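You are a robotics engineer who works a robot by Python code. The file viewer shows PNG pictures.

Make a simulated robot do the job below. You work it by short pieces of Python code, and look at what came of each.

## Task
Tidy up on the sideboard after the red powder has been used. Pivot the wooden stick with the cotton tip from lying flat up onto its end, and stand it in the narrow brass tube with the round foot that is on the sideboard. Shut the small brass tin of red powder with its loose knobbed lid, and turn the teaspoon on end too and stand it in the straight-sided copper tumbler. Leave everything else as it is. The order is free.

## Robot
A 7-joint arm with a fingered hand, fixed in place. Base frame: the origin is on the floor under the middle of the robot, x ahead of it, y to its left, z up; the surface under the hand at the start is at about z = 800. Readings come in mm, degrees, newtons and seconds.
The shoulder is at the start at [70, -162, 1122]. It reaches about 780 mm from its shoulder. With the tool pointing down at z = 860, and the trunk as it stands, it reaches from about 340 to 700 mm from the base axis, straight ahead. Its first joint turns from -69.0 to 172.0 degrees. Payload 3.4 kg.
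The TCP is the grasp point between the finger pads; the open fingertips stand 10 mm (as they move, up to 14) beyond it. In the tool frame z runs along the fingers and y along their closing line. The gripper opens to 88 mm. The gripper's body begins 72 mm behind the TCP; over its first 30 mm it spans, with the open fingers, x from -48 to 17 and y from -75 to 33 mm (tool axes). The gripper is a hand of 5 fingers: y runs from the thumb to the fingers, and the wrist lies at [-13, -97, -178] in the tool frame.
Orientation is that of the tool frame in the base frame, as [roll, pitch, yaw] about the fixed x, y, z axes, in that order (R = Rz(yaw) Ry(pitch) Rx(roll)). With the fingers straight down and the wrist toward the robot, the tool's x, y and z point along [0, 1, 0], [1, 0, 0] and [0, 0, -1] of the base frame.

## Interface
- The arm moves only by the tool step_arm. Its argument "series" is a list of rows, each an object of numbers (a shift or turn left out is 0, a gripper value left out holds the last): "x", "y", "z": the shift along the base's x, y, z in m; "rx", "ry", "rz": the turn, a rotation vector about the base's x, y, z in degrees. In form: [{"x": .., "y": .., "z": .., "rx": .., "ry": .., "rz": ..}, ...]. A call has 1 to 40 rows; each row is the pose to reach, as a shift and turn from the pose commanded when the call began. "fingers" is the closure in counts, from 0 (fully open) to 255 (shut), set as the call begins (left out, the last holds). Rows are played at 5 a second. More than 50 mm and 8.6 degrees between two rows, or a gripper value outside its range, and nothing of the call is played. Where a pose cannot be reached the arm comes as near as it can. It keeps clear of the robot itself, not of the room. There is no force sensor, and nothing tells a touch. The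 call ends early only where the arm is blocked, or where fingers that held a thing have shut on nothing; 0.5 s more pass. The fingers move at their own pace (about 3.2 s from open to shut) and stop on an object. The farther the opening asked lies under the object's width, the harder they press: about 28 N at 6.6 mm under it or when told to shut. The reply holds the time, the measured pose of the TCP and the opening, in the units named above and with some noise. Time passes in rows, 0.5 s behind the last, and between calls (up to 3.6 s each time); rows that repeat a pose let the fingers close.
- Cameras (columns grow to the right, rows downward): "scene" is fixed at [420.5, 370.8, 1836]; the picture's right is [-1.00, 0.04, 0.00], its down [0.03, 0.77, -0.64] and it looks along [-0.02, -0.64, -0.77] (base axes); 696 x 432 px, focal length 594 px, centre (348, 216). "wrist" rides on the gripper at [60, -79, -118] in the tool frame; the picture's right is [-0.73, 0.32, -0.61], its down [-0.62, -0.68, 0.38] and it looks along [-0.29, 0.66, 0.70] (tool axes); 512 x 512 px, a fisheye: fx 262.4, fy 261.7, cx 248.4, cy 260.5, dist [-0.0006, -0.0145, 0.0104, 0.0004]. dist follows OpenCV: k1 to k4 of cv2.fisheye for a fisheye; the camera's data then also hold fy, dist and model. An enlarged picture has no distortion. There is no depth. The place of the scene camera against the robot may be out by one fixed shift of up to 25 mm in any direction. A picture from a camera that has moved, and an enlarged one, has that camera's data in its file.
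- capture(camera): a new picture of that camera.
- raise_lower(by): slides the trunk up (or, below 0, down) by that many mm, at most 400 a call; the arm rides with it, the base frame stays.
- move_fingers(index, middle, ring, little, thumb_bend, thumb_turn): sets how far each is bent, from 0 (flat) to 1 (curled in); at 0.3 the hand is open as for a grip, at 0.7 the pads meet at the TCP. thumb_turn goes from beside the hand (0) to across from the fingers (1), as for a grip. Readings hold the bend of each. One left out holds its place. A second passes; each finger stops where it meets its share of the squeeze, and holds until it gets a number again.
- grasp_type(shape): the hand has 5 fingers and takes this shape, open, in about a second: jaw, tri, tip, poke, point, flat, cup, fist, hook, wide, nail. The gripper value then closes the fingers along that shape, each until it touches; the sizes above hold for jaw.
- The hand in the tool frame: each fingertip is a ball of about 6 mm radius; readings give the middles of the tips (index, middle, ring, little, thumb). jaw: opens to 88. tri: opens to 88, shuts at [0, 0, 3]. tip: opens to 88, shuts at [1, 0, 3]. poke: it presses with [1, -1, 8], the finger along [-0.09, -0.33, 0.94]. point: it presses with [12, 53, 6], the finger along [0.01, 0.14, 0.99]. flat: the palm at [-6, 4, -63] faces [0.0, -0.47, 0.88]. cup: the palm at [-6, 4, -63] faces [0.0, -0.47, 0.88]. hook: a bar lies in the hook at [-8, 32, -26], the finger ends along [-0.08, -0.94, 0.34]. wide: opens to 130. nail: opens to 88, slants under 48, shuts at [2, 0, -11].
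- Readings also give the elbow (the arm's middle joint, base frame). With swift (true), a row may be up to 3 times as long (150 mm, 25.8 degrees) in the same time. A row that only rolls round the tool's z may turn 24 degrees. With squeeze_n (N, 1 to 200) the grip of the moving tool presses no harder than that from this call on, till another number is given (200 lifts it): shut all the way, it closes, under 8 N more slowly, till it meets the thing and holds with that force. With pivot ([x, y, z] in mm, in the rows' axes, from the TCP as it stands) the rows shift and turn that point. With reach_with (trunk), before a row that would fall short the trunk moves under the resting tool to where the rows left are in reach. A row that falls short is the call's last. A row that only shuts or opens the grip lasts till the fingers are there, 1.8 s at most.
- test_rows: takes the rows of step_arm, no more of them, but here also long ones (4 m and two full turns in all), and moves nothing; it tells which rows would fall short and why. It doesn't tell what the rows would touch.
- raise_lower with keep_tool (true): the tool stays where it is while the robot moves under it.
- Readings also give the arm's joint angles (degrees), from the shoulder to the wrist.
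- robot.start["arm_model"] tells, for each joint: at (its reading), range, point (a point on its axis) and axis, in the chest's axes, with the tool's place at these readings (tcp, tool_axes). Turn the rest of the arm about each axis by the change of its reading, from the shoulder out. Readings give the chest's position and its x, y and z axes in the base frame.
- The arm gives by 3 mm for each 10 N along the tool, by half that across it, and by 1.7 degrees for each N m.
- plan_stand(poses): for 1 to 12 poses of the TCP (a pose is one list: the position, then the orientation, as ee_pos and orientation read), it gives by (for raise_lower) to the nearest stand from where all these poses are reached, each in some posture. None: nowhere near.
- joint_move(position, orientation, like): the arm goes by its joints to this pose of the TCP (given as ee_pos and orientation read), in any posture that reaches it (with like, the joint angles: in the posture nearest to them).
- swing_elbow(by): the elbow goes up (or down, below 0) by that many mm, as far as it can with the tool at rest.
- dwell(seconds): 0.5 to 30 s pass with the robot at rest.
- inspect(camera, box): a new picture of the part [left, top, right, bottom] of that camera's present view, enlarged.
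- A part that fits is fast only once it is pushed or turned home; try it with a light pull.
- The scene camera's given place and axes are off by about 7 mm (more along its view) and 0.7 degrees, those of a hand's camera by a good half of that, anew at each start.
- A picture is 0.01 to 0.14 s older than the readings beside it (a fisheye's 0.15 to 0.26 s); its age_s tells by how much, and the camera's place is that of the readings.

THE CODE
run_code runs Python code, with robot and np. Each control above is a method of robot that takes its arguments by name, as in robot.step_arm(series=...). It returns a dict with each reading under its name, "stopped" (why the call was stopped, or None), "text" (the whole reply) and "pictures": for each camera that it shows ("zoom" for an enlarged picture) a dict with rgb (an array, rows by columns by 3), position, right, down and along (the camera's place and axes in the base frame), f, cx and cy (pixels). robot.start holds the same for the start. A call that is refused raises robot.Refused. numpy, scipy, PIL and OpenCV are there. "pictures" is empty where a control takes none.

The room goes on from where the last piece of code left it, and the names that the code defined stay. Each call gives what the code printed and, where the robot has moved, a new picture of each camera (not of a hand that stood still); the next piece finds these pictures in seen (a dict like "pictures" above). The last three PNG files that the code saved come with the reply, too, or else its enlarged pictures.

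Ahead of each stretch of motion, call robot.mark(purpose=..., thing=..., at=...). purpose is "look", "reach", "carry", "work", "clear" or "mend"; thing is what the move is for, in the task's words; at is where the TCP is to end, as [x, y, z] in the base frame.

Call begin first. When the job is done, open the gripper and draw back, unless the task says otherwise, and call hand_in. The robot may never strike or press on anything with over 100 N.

Request:
begin()

```text
The code runs in /workdir/runs/start0.
t: 0.0
ee_pos: [317.8, -445.7, 1046.3]
orientation: [-180.0, -0.1, 89.9]
opening: 87.4
shape: jaw
bend: [0.3, 0.3, 0.3, 0.3, 0.3, 0.97]
fingertips: [[5.2, 49.8, 2.3], [-8.8, 50.0, 3.2], [-23.6, 50.6, 0.4], [-35.7, 47.8, -15.5], [-0.1, -50.1, 1.3]]
joint angles: [14.3, 146.8, -50.9, 117.5, -2.9, 23.0, 124.4]
elbow: [27.4, -349.1, 1366.1]
trunk travel left (down, up): [-609.0, 331.0]
chest position: [-0.1, -2.4, 1122.7]
chest axes: [[1.0, 0.0, 0.0003], [0.0, 1.0, 0.0022], [-0.0003, -0.0022, 1.0]]
at 0 s; pictures: scene, wrist
```

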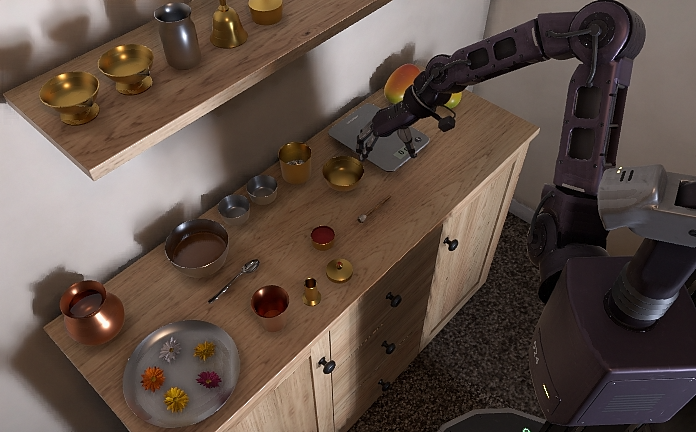

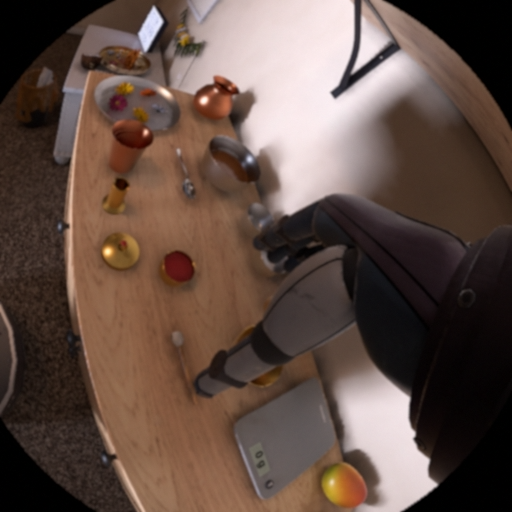

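```python
import json
print(robot.start.keys())
print(robot.start['arm_model'])
for k,v in robot.start['pictures'].items():
    print(k,{a:b for a,b in v.items() if a!='rgb'})
from PIL import Image
r=robot.inspect(camera='scene',box=[290,185,406,300]); z1=r['pictures']['zoom']
print(r['text']); print(z1['rgb'].shape)
r=robot.inspect(camera='scene',box=[240,235,360,340]); z2=r['pictures']['zoom']
r=robot.inspect(camera='scene',box=[190,235,306,340]); z3=r['pictures']['zoom']
```

```text
dict_keys(['stopped', 'text', 't', 'ee_pos', 'orientation', 'opening', 'shape', 'bend', 'fingertips', 'joint angles', 'elbow', 'trunk travel left (down, up)', 'chest position', 'chest axes', 'pictures', 'arm_model'])
{'at': [14.27, 146.81, -50.86, 117.5, -2.86, 23.04, 124.44], 'range': [[-66.0, 170.0], [-23.0, 147.0], [-147.0, 147.0], [2.0, 144.0], [-164.0, 164.0], [-81.0, 81.0], [-172.0, 172.0]], 'point': [[70.4, -92.6, 0.2], [70.4, -159.1, 0.3], [51.3, -209.7, 75.6], [27.1, -346.3, 244.0], [92.4, -395.7, 211.0], [222.1, -453.3, 104.3], [255.1, -453.4, 60.4]], 'axis': [[0.0, -1.0, 0.0022], [-0.9692, -0.0006, -0.2462], [-0.2061, -0.5457, 0.8123], [0.6667, 0.5294, 0.5247], [0.7305, -0.3243, -0.601], [0.6585, 0.5678, 0.494], [0.6014, -0.0023, -0.7989]], 'slides': [False, False, False, False, False, False, False], 'tcp': [318.8, -441.2, -73.6], 'tool_axes': [[-0.0007, 1.0, -0.0034], [1.0, 0.0007, -0.0005], [-0.0005, -0.0034, -1.0]]}
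scene {'position': array([ 420.5,  370.8, 1836. ]), 'right': array([-0.9993,  0.0373,  0.    ]), 'down': array([ 0.0287,  0.7676, -0.6403]), 'along': array([-0.0239, -0.6399, -0.7681]), 'f': 593.5, 'cx': 348.0, 'cy': 216.0, 'age_s': 0.047}
wrist {'position': array([ 239.2, -386.2, 1163.6]), 'right': array([ 0.3224, -0.7269,  0.6064]), 'down': array([-0.6811, -0.623 , -0.3847]), 'along': array([ 0.6575, -0.2889, -0.6959]), 'f': 262.4, 'cx': 248.4, 'cy': 260.5, 'fy': 261.7, 'dist': array([-0.0006, -0.0145,  0.0104,  0.0004]), 'model': 'fisheye', 'age_s': 0.215}
3.76 times; it has an f, cx and cy of its own
(432, 696, 3)
at 0 s; pictures: 002_zoom.png, 003_zoom.png, 004_zoom.png
```

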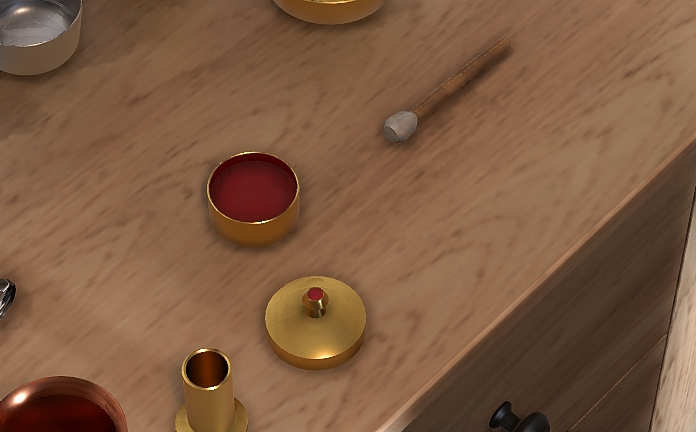

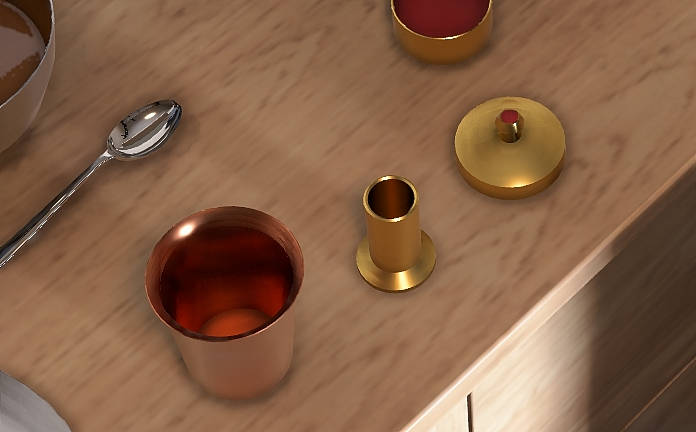

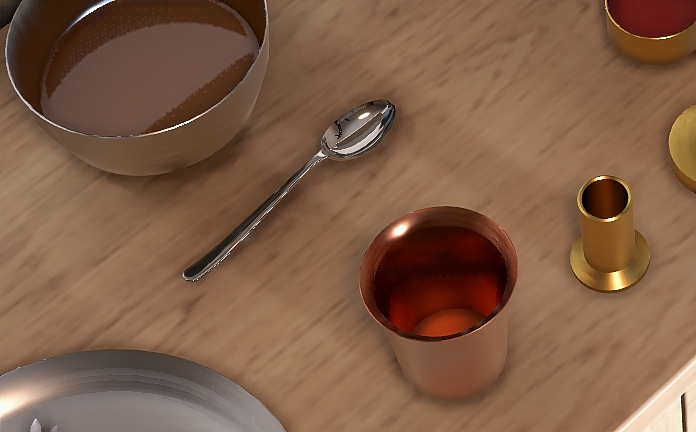

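```python
import os
print(os.listdir('.'))
r=robot.inspect(camera='wrist',box=[80,165,210,295]); w1=r['pictures']['zoom']
print(r['text']); print(w1['rgb'].shape, {a:b for a,b in w1.items() if a!='rgb'})
r=robot.inspect(camera='wrist',box=[140,315,240,415]); w2=r['pictures']['zoom']
r=robot.inspect(camera='wrist',box=[95,105,215,225]); w3=r['pictures']['zoom']
print({a:b for a,b in z1.items() if a!='rgb'})
```

```text
['now.json', '.link', '.new', '.mark', '.shown', 'printed.txt', 'pics']
3.02 times; it has an f, cx and cy of its own
(512, 512, 3) {'position': array([ 239.2, -386.2, 1163.6]), 'right': array([ 0.3224, -0.7269,  0.6064]), 'down': array([-0.6811, -0.623 , -0.3847]), 'along': array([ 0.6575, -0.2889, -0.6959]), 'f': 792.2, 'cx': 629.0, 'cy': 373.4, 'age_s': 0.215}
{'position': array([ 420.5,  370.8, 1836. ]), 'right': array([-0.9993,  0.0373,  0.    ]), 'down': array([ 0.0287,  0.7676, -0.6403]), 'along': array([-0.0239, -0.6399, -0.7681]), 'f': 2229.3, 'cx': 348.0, 'cy': 116.5, 'age_s': 0.047}
at 0 s; pictures: 005_zoom.png, 006_zoom.png, 007_zoom.png
```

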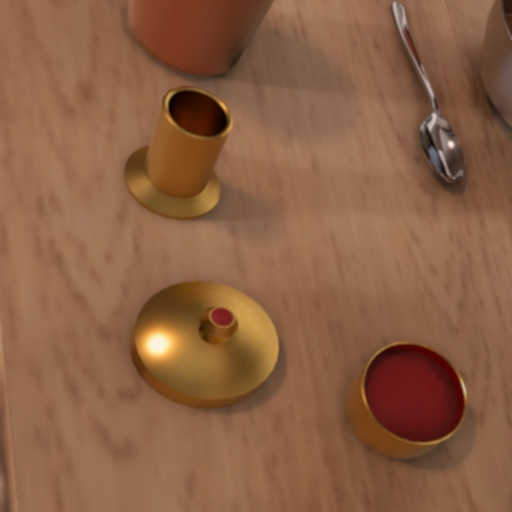

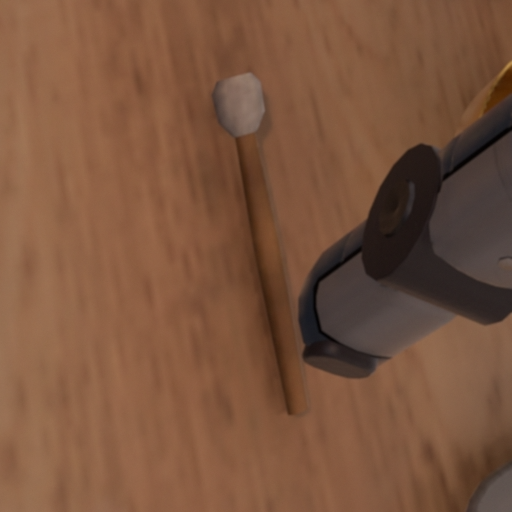

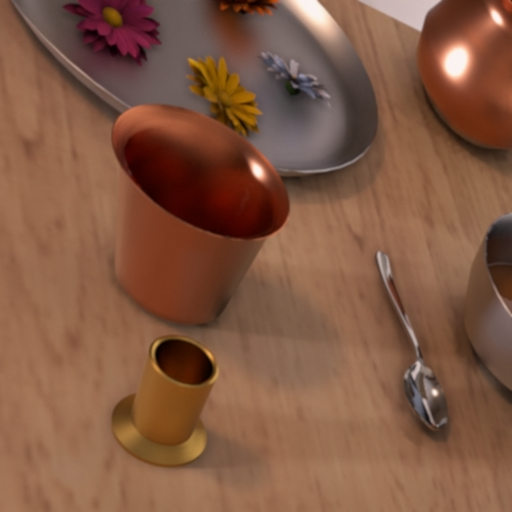

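```python
import cv2
from scipy.spatial.transform import Rotation as Rot
np.set_printoptions(precision=2,suppress=True,linewidth=160)
def ray(c,u,v):
    if c.get('model')=='fisheye':
        K=np.array([[c['f'],0,c['cx']],[0,c['fy'],c['cy']],[0,0,1.]])
        p=cv2.fisheye.undistortPoints(np.array([[[u,v]]],float),K,np.array(c['dist'],float))[0,0]
    else: p=[(u-c['cx'])/c['f'],(v-c['cy'])/c['f']]
    d=np.array(c['right'])*p[0]+np.array(c['down'])*p[1]+np.array(c['along'])
    return np.array(c['position'],float),d/np.linalg.norm(d)
def proj(c,P):
    d=np.array(P,float)-c['position']; x,y,z=d@c['right'],d@c['down'],d@c['along']
    if c.get('model')=='fisheye':
        r=np.hypot(x,y); th=np.arctan2(r,z); k=c['dist']
        td=th*(1+k[0]*th**2+k[1]*th**4+k[2]*th**6+k[3]*th**8)
        return np.stack([c['cx']+c['f']*td*x/r,c['cy']+c['fy']*td*y/r],-1)
    return np.stack([c['cx']+c['f']*x/z,c['cy']+c['f']*y/z],-1)
def tri(*rays):
    A=np.zeros((3,3));b=np.zeros(3)
    for o,d in rays:
        M=np.eye(3)-np.outer(d,d);A+=M;b+=M@o
    P=np.linalg.solve(A,b)
    return P,[ (P-o)-((P-o)@d)*d for o,d in rays]
def onz(r,z):
    o,d=r; return o+d*(z-o[2])/d[2]
pairs={'knob':((z1,315.5,294),(w1,222,317)),'tin':((z1,253.5,188),(w1,413,393)),'tube':((z2,391,197),(w1,198,112)),
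'foot':((z2,396,260),(w1,173,181)),
'cotton':((z1,400.5,126),(w2,239,103)),'end':((z1,508,44),(w2,297,413)),'tumb':((z2,225,273),(w3,200,171)),
'sp_end':((z3,186,277),(w3,381,253)),'sp_tip':((z3,393,104),(w3,439,429))}
for k,(a,b) in pairs.items():
    P,e=tri(ray(*a),ray(*b)); print(k,P,e[0], onz(ray(*a),803), onz(ray(*b),803))
```

```text
knob [ 415.59 -340.75  835.2 ] [ 3.72 -2.48  1.72] [ 411.61 -359.83  803.  ] [ 438.02 -338.77  803.  ]
tin [ 448.63 -424.03  826.12] [ 3.25 -3.01  2.43] [ 445.89 -437.2   803.  ] [ 468.1  -430.15  803.  ]
tube [ 473.48 -278.74  859.5 ] [ 3.42 -2.49  1.82] [ 472.83 -312.41  803.  ] [ 522.76 -260.98  803.  ]
foot [ 474.29 -278.11  804.7 ] [ 4.03 -2.72  1.9 ] [ 470.25 -275.26  803.  ] [ 480.73 -279.78  803.  ]
cotton [ 361.05 -482.48  807.16] [ 3.83 -2.93  2.18] [ 357.1  -481.18  803.  ] [ 367.14 -487.19  803.  ]
end [ 289.67 -559.66  791.43] [ 4.41 -2.99  2.08] [ 287.03 -544.58  803.  ] [ 292.67 -558.12  803.  ]
tumb [ 547.   -225.59  881.15] [ 2.62 -2.16  1.68] [ 554.28 -270.93  803.  ] [ 637.87 -182.69  803.  ]
sp_end [ 680.47 -274.1   810.32] [ 3.22 -3.52  3.  ] [ 678.32 -273.28  803.  ] [ 696.79 -274.42  803.  ]
sp_tip [ 585.31 -371.44  816.99] [ 4.06 -4.68  4.01] [ 582.82 -373.95  803.  ] [ 607.77 -375.59  803.  ]
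at 0 s; pictures: none, as the robot has not moved
```

```python
r=robot.inspect(camera='scene',box=[335,50,475,175]); z4=r['pictures']['zoom']
r=robot.inspect(camera='scene',box=[340,105,440,172]); z5=r['pictures']['zoom']
r=robot.inspect(camera='wrist',box=[170,190,390,410]); w4=r['pictures']['zoom']
```

```text
at 0 s; pictures: 008_zoom.png, 009_zoom.png, 010_zoom.png
```

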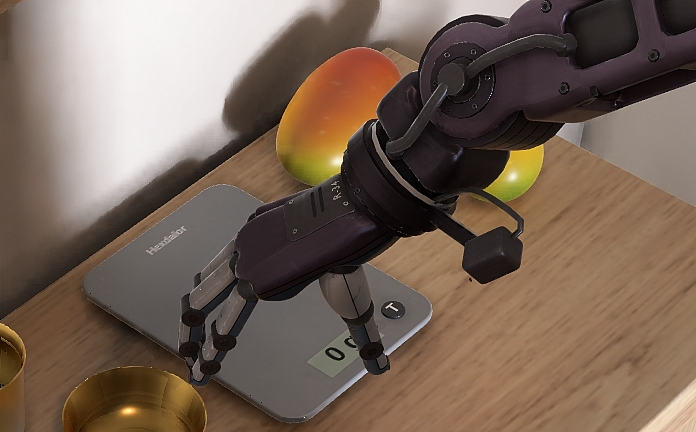

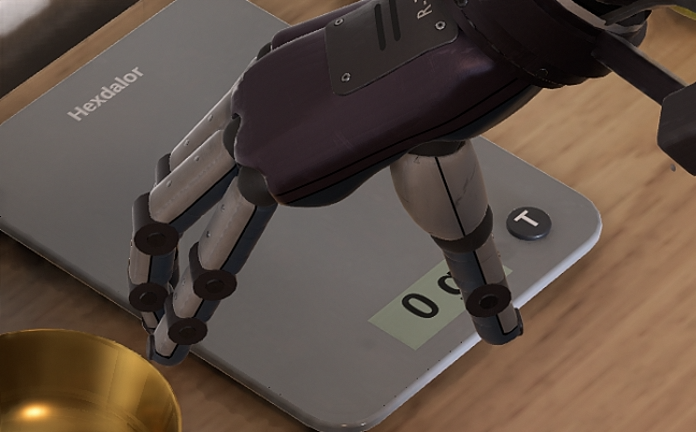

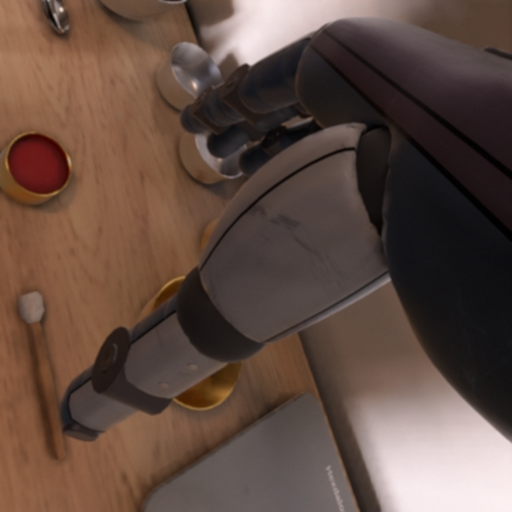

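```python
S=robot.start
def Rof(r): return Rot.from_euler('xyz',r['orientation'],degrees=True).as_matrix()
R0=Rof(S); p0=np.array(S['ee_pos'])
tips=np.array(S['fingertips'])@R0.T+p0
print(tips); print(proj(z5,tips)); print(proj(w4,tips)); print(proj(w2,tips[4]))
sc=S['pictures']['scene']; wr=S['pictures']['wrist']
print('cam',proj(z4,wr['position']))
for n,(u,v,z) in dict(corner_fr=(540,128,800),front2=(322,336,800),front3=(215,432,800),back_r=(470,92,800),back_l=(43,328,800),bowl=(343,172,835),cup=(295,153,865),steel1=(262,186,830),steel2=(234,206,830),bigbowl=(196,243,860),plate=(181,373,815),lota=(84,299,900),scale=(392,171,815),scale2=(430,138,815)).items():
    print(n,onz(ray(sc,u,v),z))
for z in (1100,1150,1200,1250,1300):
    print(z,[onz(ray(sc,u,v),z) for u,v in [(92,170),(4,95),(370,0)]])
Image.fromarray(sc['rgb']).resize((1392,864),Image.LANCZOS).save('a.png')
Image.fromarray(wr['rgb']).resize((1024,1024),Image.LANCZOS).save('b.png')
```

```text
[[ 367.61 -440.58 1044.01]
 [ 367.78 -454.58 1043.08]
 [ 368.36 -469.39 1045.86]
 [ 365.54 -481.51 1061.74]
 [ 267.7  -445.71 1045.  ]]
[[153.78 318.32]
 [150.78 287.59]
 [146.55 246.49]
 [154.75 179.14]
 [489.78 294.94]]
[[194.37 131.38]
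 [219.09 155.32]
 [250.97 175.29]
 [302.61 185.64]
 [ 90.91 414.6 ]]
[360.45 323.27]
cam [463.05 255.93]
corner_fr [-120.36 -770.6   800.  ]
front2 [ 450.14 -190.54  800.  ]
front3 [638.31 -10.94 800.  ]
back_r [  36.18 -923.72  800.  ]
back_l [ 997.46 -228.49  800.  ]
bowl [ 396.04 -597.54  835.  ]
cup [ 506.89 -634.29  865.  ]
steel1 [ 583.83 -564.61  830.  ]
steel2 [ 643.09 -505.93  830.  ]
bigbowl [ 706.16 -381.54  860.  ]
plate [ 708.97 -116.39  815.  ]
lota [ 883.91 -228.51  900.  ]
scale [ 278.38 -615.84  815.  ]
scale2 [ 173.09 -727.34  815.  ]
1100 [array([ 835.29, -362.14, 1100.  ]), array([1054.79, -573.52, 1100.  ]), array([ 322.3 , -891.77, 1100.  ])]
1150 [array([ 807.11, -312.35, 1150.  ]), array([1011.7 , -509.37, 1150.  ]), array([ 328.98, -806.  , 1150.  ])]
1200 [array([ 778.93, -262.55, 1200.  ]), array([ 968.61, -445.21, 1200.  ]), array([ 335.65, -720.22, 1200.  ])]
1250 [array([ 750.75, -212.76, 1250.  ]), array([ 925.52, -381.06, 1250.  ]), array([ 342.32, -634.45, 1250.  ])]
1300 [array([ 722.58, -162.97, 1300.  ]), array([ 882.43, -316.91, 1300.  ]), array([ 348.99, -548.68, 1300.  ])]
at 0 s; pictures: a.png, b.png
```

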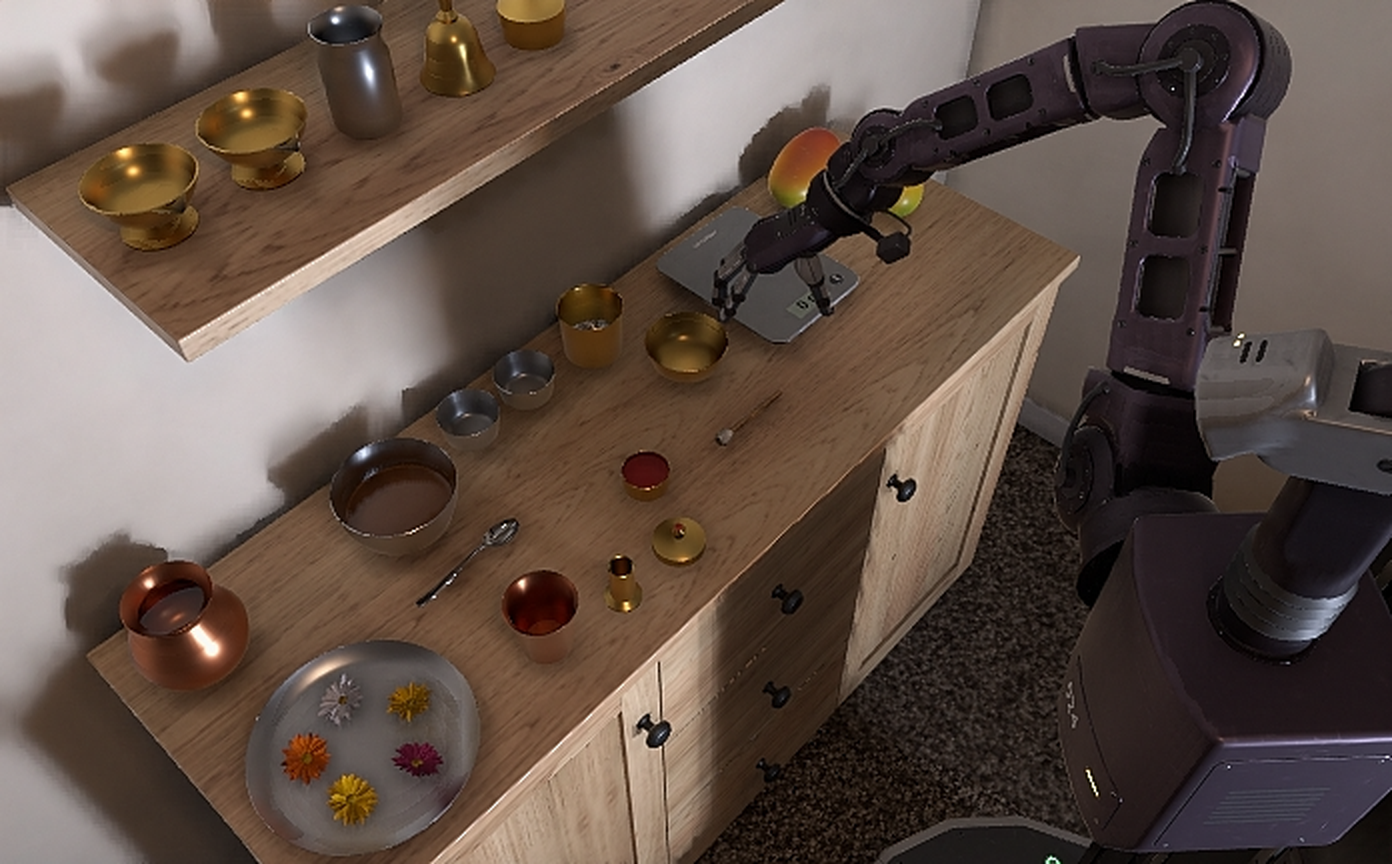

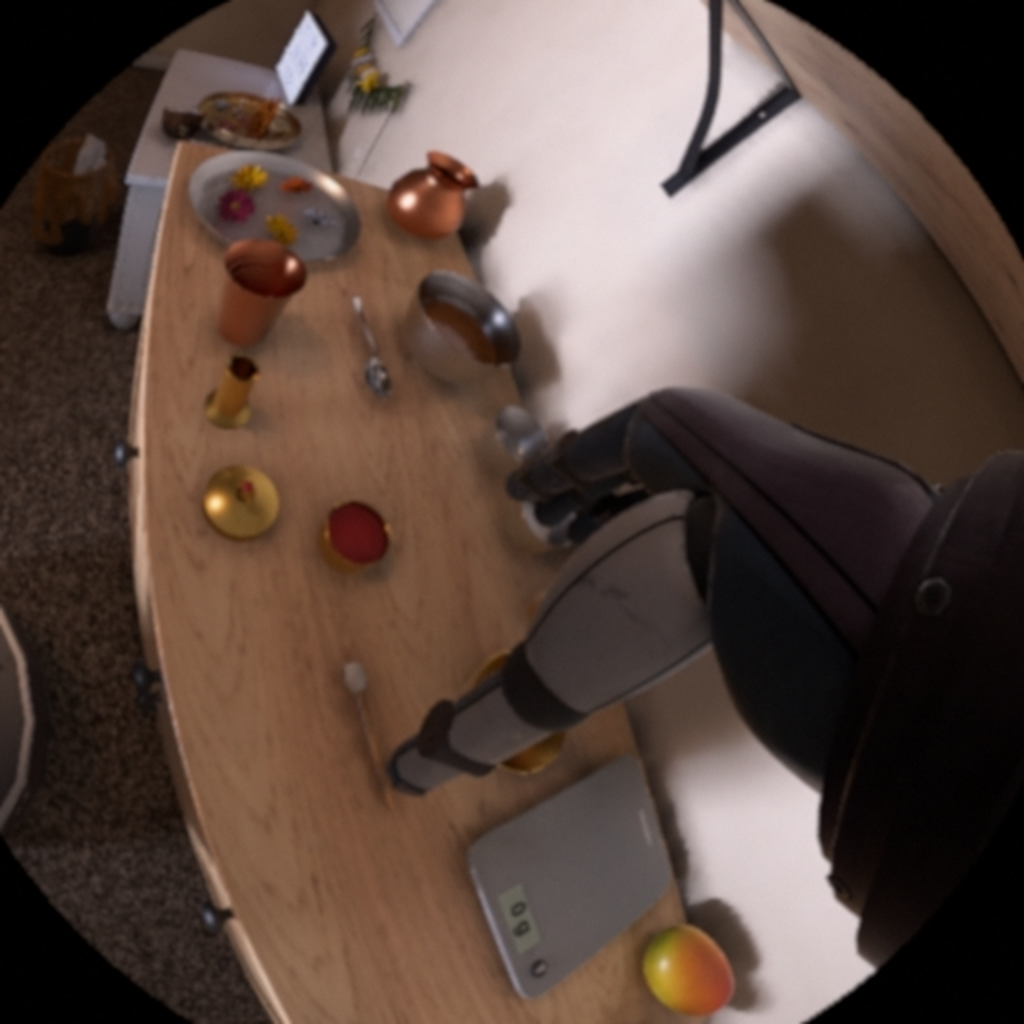

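```python
def zoom(cam,P,half,c=None):
    c=c or (sc if cam=='scene' else robot.capture(camera='wrist')['pictures']['wrist'])
    u,v=proj(c,P)
    hx=half*(696/432 if cam=='scene' else 1)
    W,H=(696,432) if cam=='scene' else (512,512)
    box=[max(0,u-hx),max(0,v-half),min(W,u+hx),min(H,v+half)]
    return robot.inspect(camera=cam,box=[int(round(b)) for b in box])['pictures']['zoom']
def save(c,name,s=2):
    im=c['rgb'] if isinstance(c,dict) else c
    Image.fromarray(im).resize((int(im.shape[1]*s),int(im.shape[0]*s)),Image.LANCZOS).save(name)
s_lid=zoom('scene',[412,-338,818],24); s_tin=zoom('scene',[446,-421,815],24)
w_lid=zoom('wrist',[419,-343,820],27,wr); w_tin=zoom('wrist',[452,-427,818],27,wr)
print(s_lid['f'],w_lid['f'])
save(s_lid,'a.png',1.5);save(s_tin,'b.png',1.5);save(np.hstack([w_lid['rgb'],w_tin['rgb']]),'c.png',1.3)
```

```text
5341.1 1885.6
at 0 s; pictures: a.png, b.png, c.png
```

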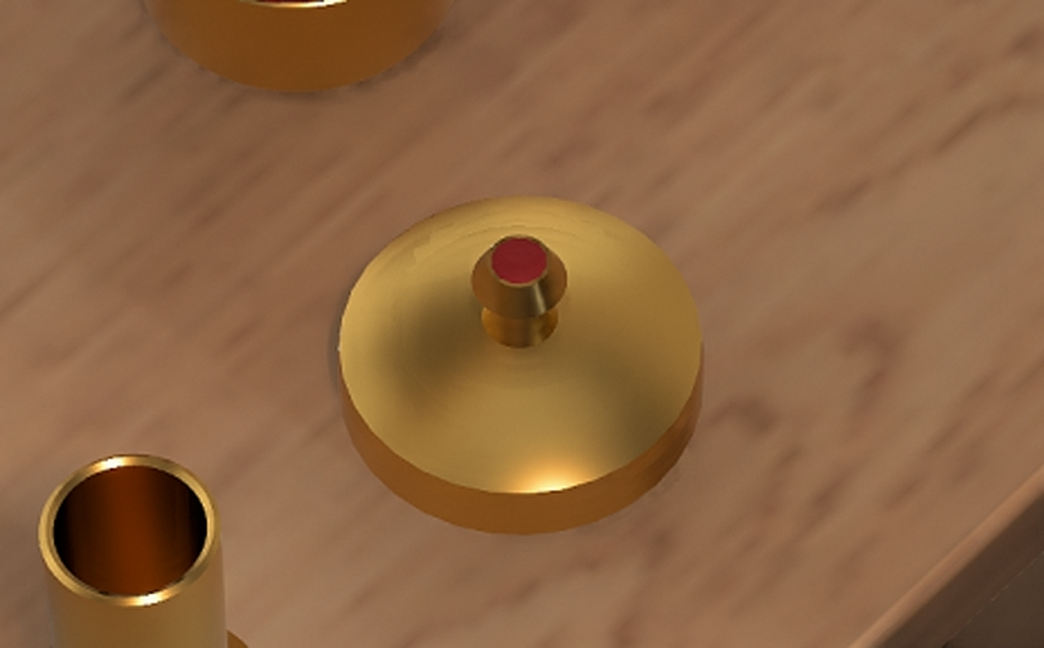

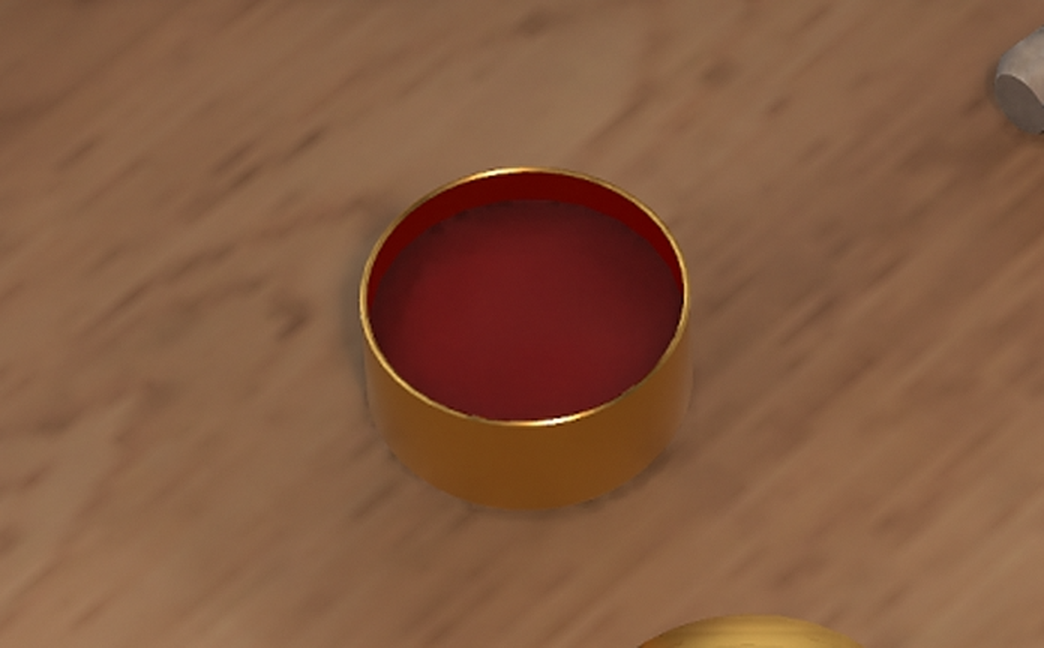

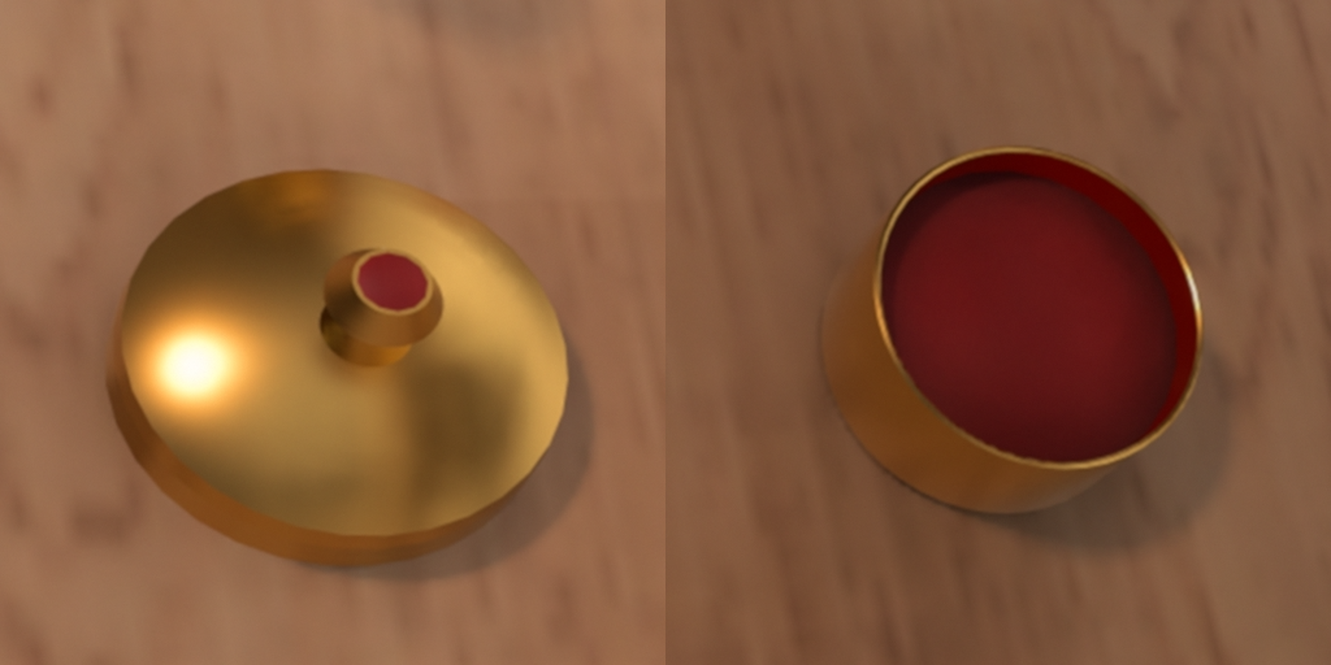

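```python
views=[]
def grab(boxes,n=1):
    rs=[];pics=[]
    r=robot.capture(camera='wrist'); full=r['pictures']['wrist']; rs.append(r)
    for b in boxes:
        r=robot.inspect(camera='wrist',box=b); pics.append(r['pictures']['zoom']); rs.append(r)
    v=dict(full=full,pics=pics,rs=rs); views.append(v); return v
v0=grab([[70,110,190,230],[150,110,270,230],[65,200,185,320],[150,200,270,320],[70,290,190,410],[150,290,270,410],[100,380,220,500],[215,370,345,500]])
print(v0['rs'][0].keys()); print([p['position'] for p in v0['pics']][:3])
stiles=[robot.inspect(camera='scene',box=b)['pictures']['zoom'] for b in ([320,100,480,200],[340,160,500,260],[240,160,400,260],[250,230,410,330],[160,200,320,300],[160,280,320,380])]
AM=S['arm_model']; 
def fk(q,chest=None):
    T=np.eye(4); pts=[]; axs=[]
    for i in range(7):
        a=np.array(AM['axis'][i]);a=a/np.linalg.norm(a);p=np.array(AM['point'][i])
        pts.append(T[:3,:3]@p+T[:3,3]); axs.append(T[:3,:3]@a)
        Ri=Rot.from_rotvec(a*np.radians(q[i]-AM['at'][i])).as_matrix()
        Ti=np.eye(4);Ti[:3,:3]=Ri;Ti[:3,3]=p-Ri@p; T=T@Ti
    c=np.array(chest if chest is not None else S['chest position'])
    return T[:3,:3]@AM['tcp']+T[:3,3]+c, T[:3,:3]@np.array(AM['tool_axes']).T, np.array(pts)+c
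print(fk(S['joint angles']))
from scipy.optimize import least_squares
lim=np.array(AM['range'])
def ik(P,R,q0,chest=None,w=0.02):
    def f(q):
        p,Rr,_=fk(q,chest)
        return np.r_[p-P,300*Rot.from_matrix(Rr@R.T).as_rotvec(),w*(q-q0)]
    s=least_squares(f,np.clip(q0,lim[:,0]+.1,lim[:,1]-.1),bounds=(lim[:,0],lim[:,1]))
    return s.x,np.linalg.norm(s.fun[:6])
def Rdown(yaw): return Rot.from_euler('xyz',[180,0,yaw],degrees=True).as_matrix()
def Rpiv(yaw,ang): return Rdown(yaw)@Rot.from_euler('y',ang,degrees=True).as_matrix()
print(Rpiv(45,90))
q=np.array(S['joint angles'])
for n,P,R in [('lid',[418,-342,828],Rdown(45)),('tin',[451,-426,845],Rdown(45)),('stick',[345,-505,803],Rdown(45)),('mid',[400,-400,950],Rpiv(45,45)),('tube',[476,-280,880],Rpiv(45,90)),('tube0',[476,-280,880],Rpiv(10,90)),('spoon',[655,-305,803],Rdown(46)),('tumb',[550,-228,930],Rpiv(45,90)),('tumb',[550,-228,930],Rpiv(10,90))]:
    q,e=ik(np.array(P),R,q); print(n,q,round(e,2),fk(q)[2][3],fk(q)[2][5])
```

```text
dict_keys(['stopped', 'text', 'taken', 'pictures'])
[array([ 239.2, -386.2, 1163.6]), array([ 239.2, -386.2, 1163.6]), array([ 239.2, -386.2, 1163.6])]
(array([ 318.59, -443.89, 1049.05]), array([[-0.,  1., -0.],
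       [ 1.,  0., -0.],
       [-0., -0., -1.]]), array([[  70.3 ,  -95.  , 1122.9 ],
       [  70.3 , -161.5 , 1123.  ],
       [  51.16, -212.11, 1198.28],
       [  26.87, -348.75, 1366.64],
       [  92.15, -398.18, 1333.63],
       [ 221.83, -455.81, 1226.93],
       [ 254.85, -455.96, 1183.04]]))
[[ 0.    0.71  0.71]
 [ 0.   -0.71  0.71]
 [ 1.    0.   -0.  ]]
lid [-52.15 147.    -5.33 124.55  30.15 -44.92 160.27] 0.02 [ 291.18 -331.81 1259.03] [ 340.64 -282.5  1005.83]
tin [-48.95 144.75 -14.9  108.98  29.57 -26.63 153.71] 0.01 [ 275.45 -345.6  1265.54] [ 373.63 -366.47 1022.81]
stick [-37.42 121.9  -30.63 110.5    5.49 -29.89 152.6 ] 0.01 [ 181.42 -431.36 1228.51] [ 267.65 -445.48  980.82]
mid [ 27.22 115.77 -62.   124.7  -10.35 -13.81 172.  ] 0.03 [  31.13 -450.52 1229.01] [ 236.37 -426.75 1066.84]
tube [-18.64  39.04   5.27 110.08 -27.62  -0.64 156.31] 0.02 [  20.89 -358.62  888.46] [ 281.83 -337.29  867.4 ]
tube0 [-13.64   8.61   4.97 119.85 -50.77 -31.39 146.81] 0.01 [  25.8  -210.77  819.85] [ 284.08 -215.56  867.38]
spoon [ 49.16  13.96  -8.23  54.91  -8.95 -75.6   42.81] 0.02 [ 316.36 -232.39  947.65] [ 576.53 -246.82  980.77]
tumb [  7.66   0.55  25.34 110.74  52.84 -43.32  43.  ] 0.01 [ 136.93 -177.26  820.31] [ 355.82 -285.22  917.36]
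tumb [  7.41 -23.    20.29 115.77 -19.26 -22.83  83.67] 0.05 [133.93 -50.39 840.31] [ 358.08 -163.58  917.35]
at 0 s; pictures: 027_zoom.png, 028_zoom.png, 029_zoom.png
```

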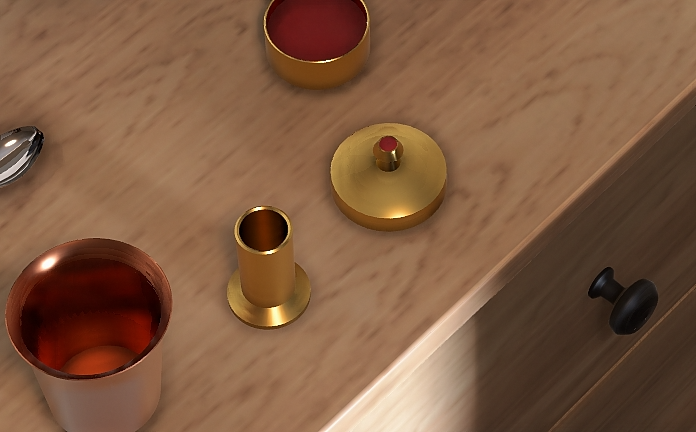

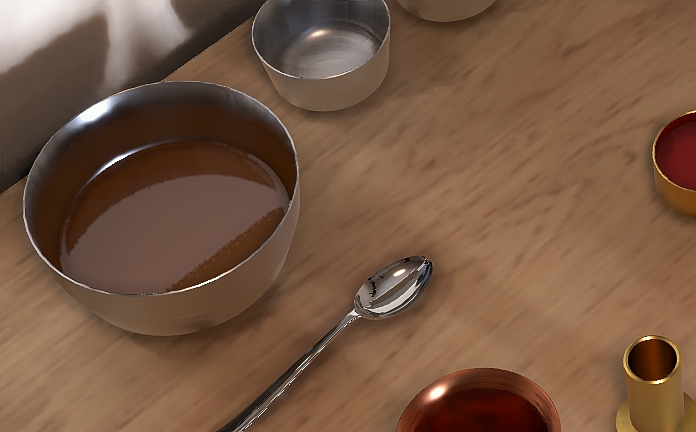

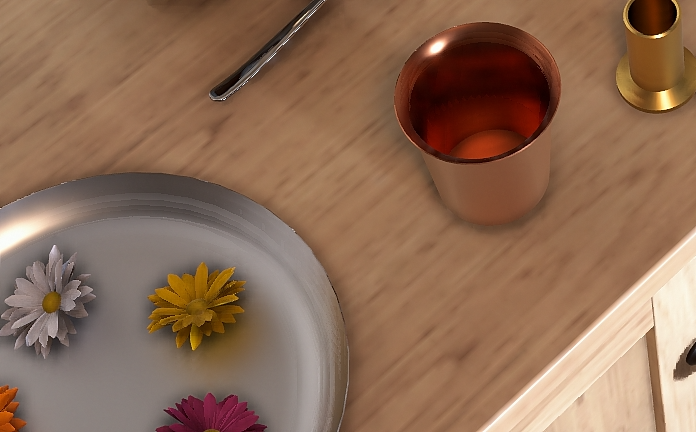

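```python
cmdP=np.array(S['ee_pos']); cmdR=Rdown(90)
def row(P,R):
    d=(np.array(P,float)-cmdP)/1000; rv=np.degrees(Rot.from_matrix(R@cmdR.T).as_rotvec())
    return dict(x=float(d[0]),y=float(d[1]),z=float(d[2]),rx=float(rv[0]),ry=float(rv[1]),rz=float(rv[2]))
def test(poses):
    r=robot.test_rows(series=[row(*p) for p in poses]); print(r['text']); return r
for yl in (90,65,45):
    print('--',yl)
    route=[([418,-342,900],Rdown(yl)),([418,-342,828],Rdown(yl)),([418,-342,870],Rdown(yl)),([451,-426,870],Rdown(yl)),([451,-426,842],Rdown(yl)),([451,-426,880],Rdown(yl)),([345,-505,860],Rdown(45)),([345,-505,800],Rdown(45)),([345,-505,880],Rdown(45)),([400,-400,950],Rpiv(45,45)),([476,-280,950],Rpiv(45,90)),([476,-280,880],Rpiv(45,90)),([420,-336,900],Rpiv(45,90)),([500,-380,950],Rpiv(45,45)),([655,-305,900],Rdown(46)),([655,-305,800],Rdown(46)),([655,-305,900],Rdown(46)),([600,-270,1000],Rpiv(46,45)),([550,-228,1000],Rpiv(45,90)),([550,-228,920],Rpiv(45,90))]
    r=test(route)
print(r.keys())
```

```text
-- 90
would fall short: row 11, 12, 13, 14 (row 11: joint 3, 7 at its end (1 is at the shoulder); short by 51.0 mm and 16.0 degrees; another posture of the arm reaches the last pose; with reach_with the robot looks for a place from which the rows are in reach)
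fingertips at the last pose, as now bent (base frame): [[587.0, -260.0, 926.0], [588.0, -260.0, 912.0], [586.0, -262.0, 898.0], [573.0, -272.0, 885.0], [516.0, -191.0, 921.0]]
-- 65
would fall short: row 11, 12, 13, 14 (row 11: joint 3, 7 at its end (1 is at the shoulder); short by 52.0 mm and 16.0 degrees; another posture of the arm reaches the last pose; with reach_with the robot looks for a place from which the rows are in reach)
fingertips at the last pose, as now bent (base frame): [[587.0, -260.0, 926.0], [588.0, -260.0, 912.0], [586.0, -262.0, 898.0], [573.0, -272.0, 885.0], [516.0, -191.0, 921.0]]
-- 45
would fall short: row 1, 11, 12, 13, 14 (row 1: joint 2, 7 at its end (1 is at the shoulder); short by 147.0 mm and 32.0 degrees; another posture of the arm reaches the last pose; with reach_with the robot looks for a place from which the rows are in reach)
fingertips at the last pose, as now bent (base frame): [[587.0, -260.0, 926.0], [588.0, -260.0, 912.0], [586.0, -262.0, 898.0], [573.0, -272.0, 885.0], [516.0, -191.0, 921.0]]
dict_keys(['stopped', 'text', 'would fall short', 'fingertips at the last pose, as now bent (base frame)', 'pictures'])
at 0 s; pictures: scene, wrist
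```

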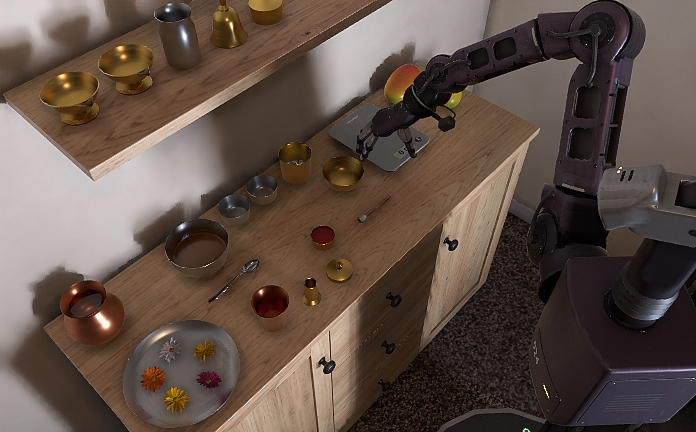

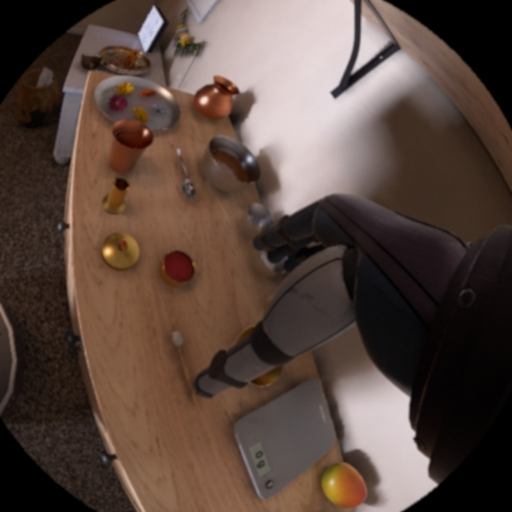

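```python
def test(poses,pr=True):
    r=robot.test_rows(series=[row(*p) for p in poses]); 
    if pr: print(r['text'].split('\n')[0][:170])
    return r
yl=80
pre=[([418,-342,900],Rdown(yl)),([418,-342,828],Rdown(yl)),([418,-342,870],Rdown(yl)),([451,-426,870],Rdown(yl)),([451,-426,842],Rdown(yl)),([451,-426,880],Rdown(yl)),([345,-505,860],Rdown(45)),([345,-505,800],Rdown(45)),([345,-505,850],Rdown(45))]
for yt in (0,20,35,45,60,75,90,105):
    a=np.radians(yt); bk=np.array([np.cos(a),np.sin(a),0])
    route=pre+[([400,-400,920],Rpiv((45+yt)/2,45)),([476,-280,950],Rpiv(yt,90)),([476,-280,880],Rpiv(yt,90)),(np.array([476,-280,900])-60*bk,Rpiv(yt,90)),([500,-380,950],Rpiv((45+yt)/2,45)),([655,-305,900],Rdown(46)),([655,-305,800],Rdown(46)),([655,-305,900],Rdown(46)),([600,-270,1000],Rpiv((45+yt)/2,45)),([550,-228,1000],Rpiv(yt,90)),([550,-228,920],Rpiv(yt,90))]
    print(yt,end=' ');test(route)
rng=np.random.default_rng(0)
def manifold(P,R,n=60,chest=None):
    out=[]
    for i in range(n):
        q0=rng.uniform(lim[:,0],lim[:,1]); q,e=ik(np.array(P,float),R,q0,chest,w=0.002)
        if e<0.5: out.append(np.r_[q,fk(q,chest)[2][3]])
    out=np.array(out); return out[np.argsort(out[:,-1])]
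print(manifold([476,-280,900],Rpiv(45,90),40).round())
print(manifold([345,-505,800],Rpiv(45,0),30).round())
print(manifold([655,-305,800],Rpiv(45,0),30).round())
```

```text
0 would fall short: row 11, 12, 13, 14, 19, 20 (row 11: joint 7 at its end (1 is at the shoulder); short by 100.0 mm and 36.0 degrees; another posture of the arm reaches th
20 would fall short: row 11, 12, 13, 14 (row 11: joint 3, 7 at its end (1 is at the shoulder); short by 73.0 mm and 24.0 degrees; another posture of the arm reaches the last
35 would fall short: row 11, 12, 13, 14 (row 11: joint 3, 7 at its end (1 is at the shoulder); short by 63.0 mm and 21.0 degrees; another posture of the arm reaches the last
45 would fall short: row 11, 12, 13, 14 (row 11: joint 3, 7 at its end (1 is at the shoulder); short by 58.0 mm and 18.0 degrees; another posture of the arm reaches the last
60 would fall short: row 11 (row 11: joint 3 at its end (1 is at the shoulder); short by 54.0 mm and 18.0 degrees; another posture of the arm reaches the last pose; with rea
75 would fall short: row 14, 15, 16, 17, 20 (row 14: joint 7 at its end (1 is at the shoulder); short by 23.0 mm and 14.0 degrees; another posture of the arm reaches the las
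90 would fall short: row 14, 15, 16, 17, 18, 19 (row 14: joint 7 at its end (1 is at the shoulder); short by 18.0 mm and 14.0 degrees; another posture of the arm reaches the
105 would fall short: row 13, 14, 15, 16, 17, 18 (row 13: joint 6 at its end (1 is at the shoulder); short by 51.0 mm and 1.0 degrees; another posture of the arm reaches the 
[[  -6.    7.   32.  114.   73.  -41.   34.   61. -213.  817.]
 [ -10.   13.   27.  114.   74.  -34.   38.   44. -244.  825.]
 [  12.  -13.   56.  114. -115.   71. -160.  152. -117.  827.]
 [  19.  -16.   64.  114. -119.   78. -164.  182.  -99.  840.]
 [  20.  -17.   65.  114.   61.  -79.   16.  186.  -97.  842.]
 [  21.  -17.   66.  114.   60.  -80.   15.  189.  -95.  844.]
 [  22.  -18.   67.  114. -120.   81. -165.  192.  -94.  846.]
 [ -15.   24.   19.  114. -106.   20. -134.   26. -295.  847.]
 [ -17.   29.   15.  114. -110.   14. -127.   21. -320.  861.]
 [ -19.   40.    7.  114. -164.    4.  -66.   20. -363.  892.]
 [ -19.   40.    7.  114. -164.    4.  -66.   20. -363.  892.]
 [ -19.   40.    7.  114. -164.    4.  -66.   20. -363.  892.]
 [ -19.   40.    7.  114. -164.    4.  -66.   20. -363.  892.]
 [ -19.   43.    5.  114.  -31.   -5.  164.   22. -375.  903.]
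 [ -19.   43.    5.  114.  -34.   -5.  166.   22. -375.  903.]
 [ -20.   44.    4.  114.  -39.   -5.  172.   23. -377.  905.]
 [ -20.   45.    3.  114.  129.    6.    5.   24. -383.  910.]
 [ -20.   54.   -4.  114.  108.   16.   31.   36. -411.  942.]
 [ -18.   60.  -11.  114.  106.   23.   37.   48. -428.  965.]
 [  14.   78.  -58.  114.  108.   45.   49.  106. -459. 1041.]
 [  30.   79.  -76.  114.  -71.  -49. -129.  119. -460. 1053.]
 [  33.   79.  -79.  114.  109.   49.   51.  121. -460. 1055.]
 [  36.   79.  -84.  114.  -71.  -50. -128.  123. -460. 1057.]
 [  44.   79.  -92.  114.  109.   52.   52.  128. -460. 1061.]
 [  52.   79. -102.  114.  110.   53.   53.  134. -460. 1067.]
 [  57.   79. -107.  114.  -70.  -54. -126.  138. -460. 1070.]
 [  66.   78. -118.  114.  -69.  -57. -125.  145. -459. 1076.]
 [  87.   74. -143.  114.  113.   64.   58.  171. -454. 1095.]]
[[ -15.   38.   36.  110.   26.  -81.   29.   32. -366.  893.]
 [ -15.   38.   36.  110.   26.  -81.   29.   32. -366.  893.]
 [ -15.   38.   36.  110.   26.  -81.   29.   32. -366.  893.]
 [ -15.   38.   36.  110.   26.  -81.   29.   32. -366.  893.]
 [ -16.   39.   36.  110.   26.  -80.   30.   29. -371.  898.]
 [  59.    0.   94.  110.  -26.  -81.  -65.  333. -192.  960.]
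 [ -31.   55.   31.  110.   33.  -70.   49.    6. -422.  967.]
 [  74.    3.  107.  110.  148.   72.   98.  363. -206. 1029.]
 [  79.    5.  112.  110.  146.   69.   92.  368. -216. 1056.]
 [ 123.  107. -144.  110.   36.  -56.   72.   19. -462. 1063.]
 [  95.  100. -125.  110. -145.   49.  -97.   39. -470. 1104.]
 [  88.  100. -120.  110. -145.   48.  -95.   42. -470. 1110.]
 [  84.   99. -116.  110.   35.  -48.   85.   44. -471. 1114.]
 [  91.   11.  122.  110.  -36.  -60. -102.  369. -245. 1114.]
 [  79.   99. -112.  110. -145.   47.  -93.   46. -471. 1117.]
 [  79.   99. -112.  110.   35.  -47.   87.   47. -471. 1118.]
 [  77.   99. -110.  110.   35.  -47.   87.   47. -471. 1119.]
 [  75.   99. -109.  110.   35.  -47.   88.   48. -471. 1120.]
 [  44.   98.  -81.  110.   33.  -44.   94.   62. -471. 1139.]
 [  41.   98.  -79.  110.   33.  -43.   94.   63. -471. 1140.]
 [  98.   16.  127.  110.  144.   54.   69.  361. -268. 1147.]
 [  16.  100.  -58.  110.   31.  -41.  100.   76. -470. 1156.]
 [  -6.  104.  -42.  110.   28.  -38.  110.   97. -466. 1176.]
 [ -63.  147.  -39.  110.  151.   38.   36.  302. -345. 1218.]
 [ -46.  129.  -31.  110.   -6.  -30.  172.  217. -412. 1233.]
 [ -52.  135.  -33.  110.  164.   32.    9.  249. -390. 1234.]
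 [ 128.   45.  147.  110.  164.   32.    9.  249. -390. 1234.]
 [ 128.   45.  147.  110.  164.   32.    9.  249. -390. 1234.]]
[[  49.    8.    5.   54.  -20.  -73.   37.  320. -205.  944.]
 [  49.   10.   -0.   54.  164.   74. -140.  319. -216.  945.]
 [  49.   14.  -10.   54.   -8.  -75.   45.  317. -234.  949.]
 [  51.   -0.   23.   54.  -35.  -69.   28.  327. -171.  949.]
 [  51.   21.  -25.   54.    3.  -76.   53.  316. -259.  960.]
 [  52.   22.  -29.   54.    6.  -76.   55.  316. -265.  964.]
 [  56.   26.  -41.   54.   16.  -74.   61.  318. -282.  979.]
 [  56.   27.  -42.   54. -164.   74. -119.  318. -283.  980.]
 [  61.  -12.   57.   54.  120.   56. -165.  346. -122.  986.]
 [  70.  -15.   81.   54.  -78.  -45.    9.  359. -107. 1023.]
 [  73.   34.  -87.   54.   45.  -64.   79.  332. -309. 1044.]
 [  74.   34.  -91.   54.   47.  -63.   80.  333. -309. 1049.]
 [  77.  -15.   97.   54.  -91.  -37.    8.  367. -106. 1051.]
 [  77.  -15.   98.   54.  -92.  -37.    8.  367. -107. 1052.]
 [  79.   33. -102.   54. -126.   60.  -96.  338. -308. 1066.]
 [  87.  -12.  123.   54. -118.  -25.   14.  377. -121. 1093.]
 [  89.   29. -129.   54. -110.   50.  -90.  351. -292. 1102.]
 [  90.   29. -130.   54. -109.   49.  -90.  352. -291. 1103.]
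 [  95.   24. -147.   54.  -96.   41.  -87.  361. -271. 1123.]
 [  95.   24. -147.   54.  -96.   41.  -87.  361. -271. 1123.]
 [  95.   24. -147.   54.  -96.   41.  -87.  361. -271. 1123.]
 [  95.   24. -147.   54.  -96.   41.  -87.  361. -271. 1123.]]
at 0 s; pictures: scene, wrist
```

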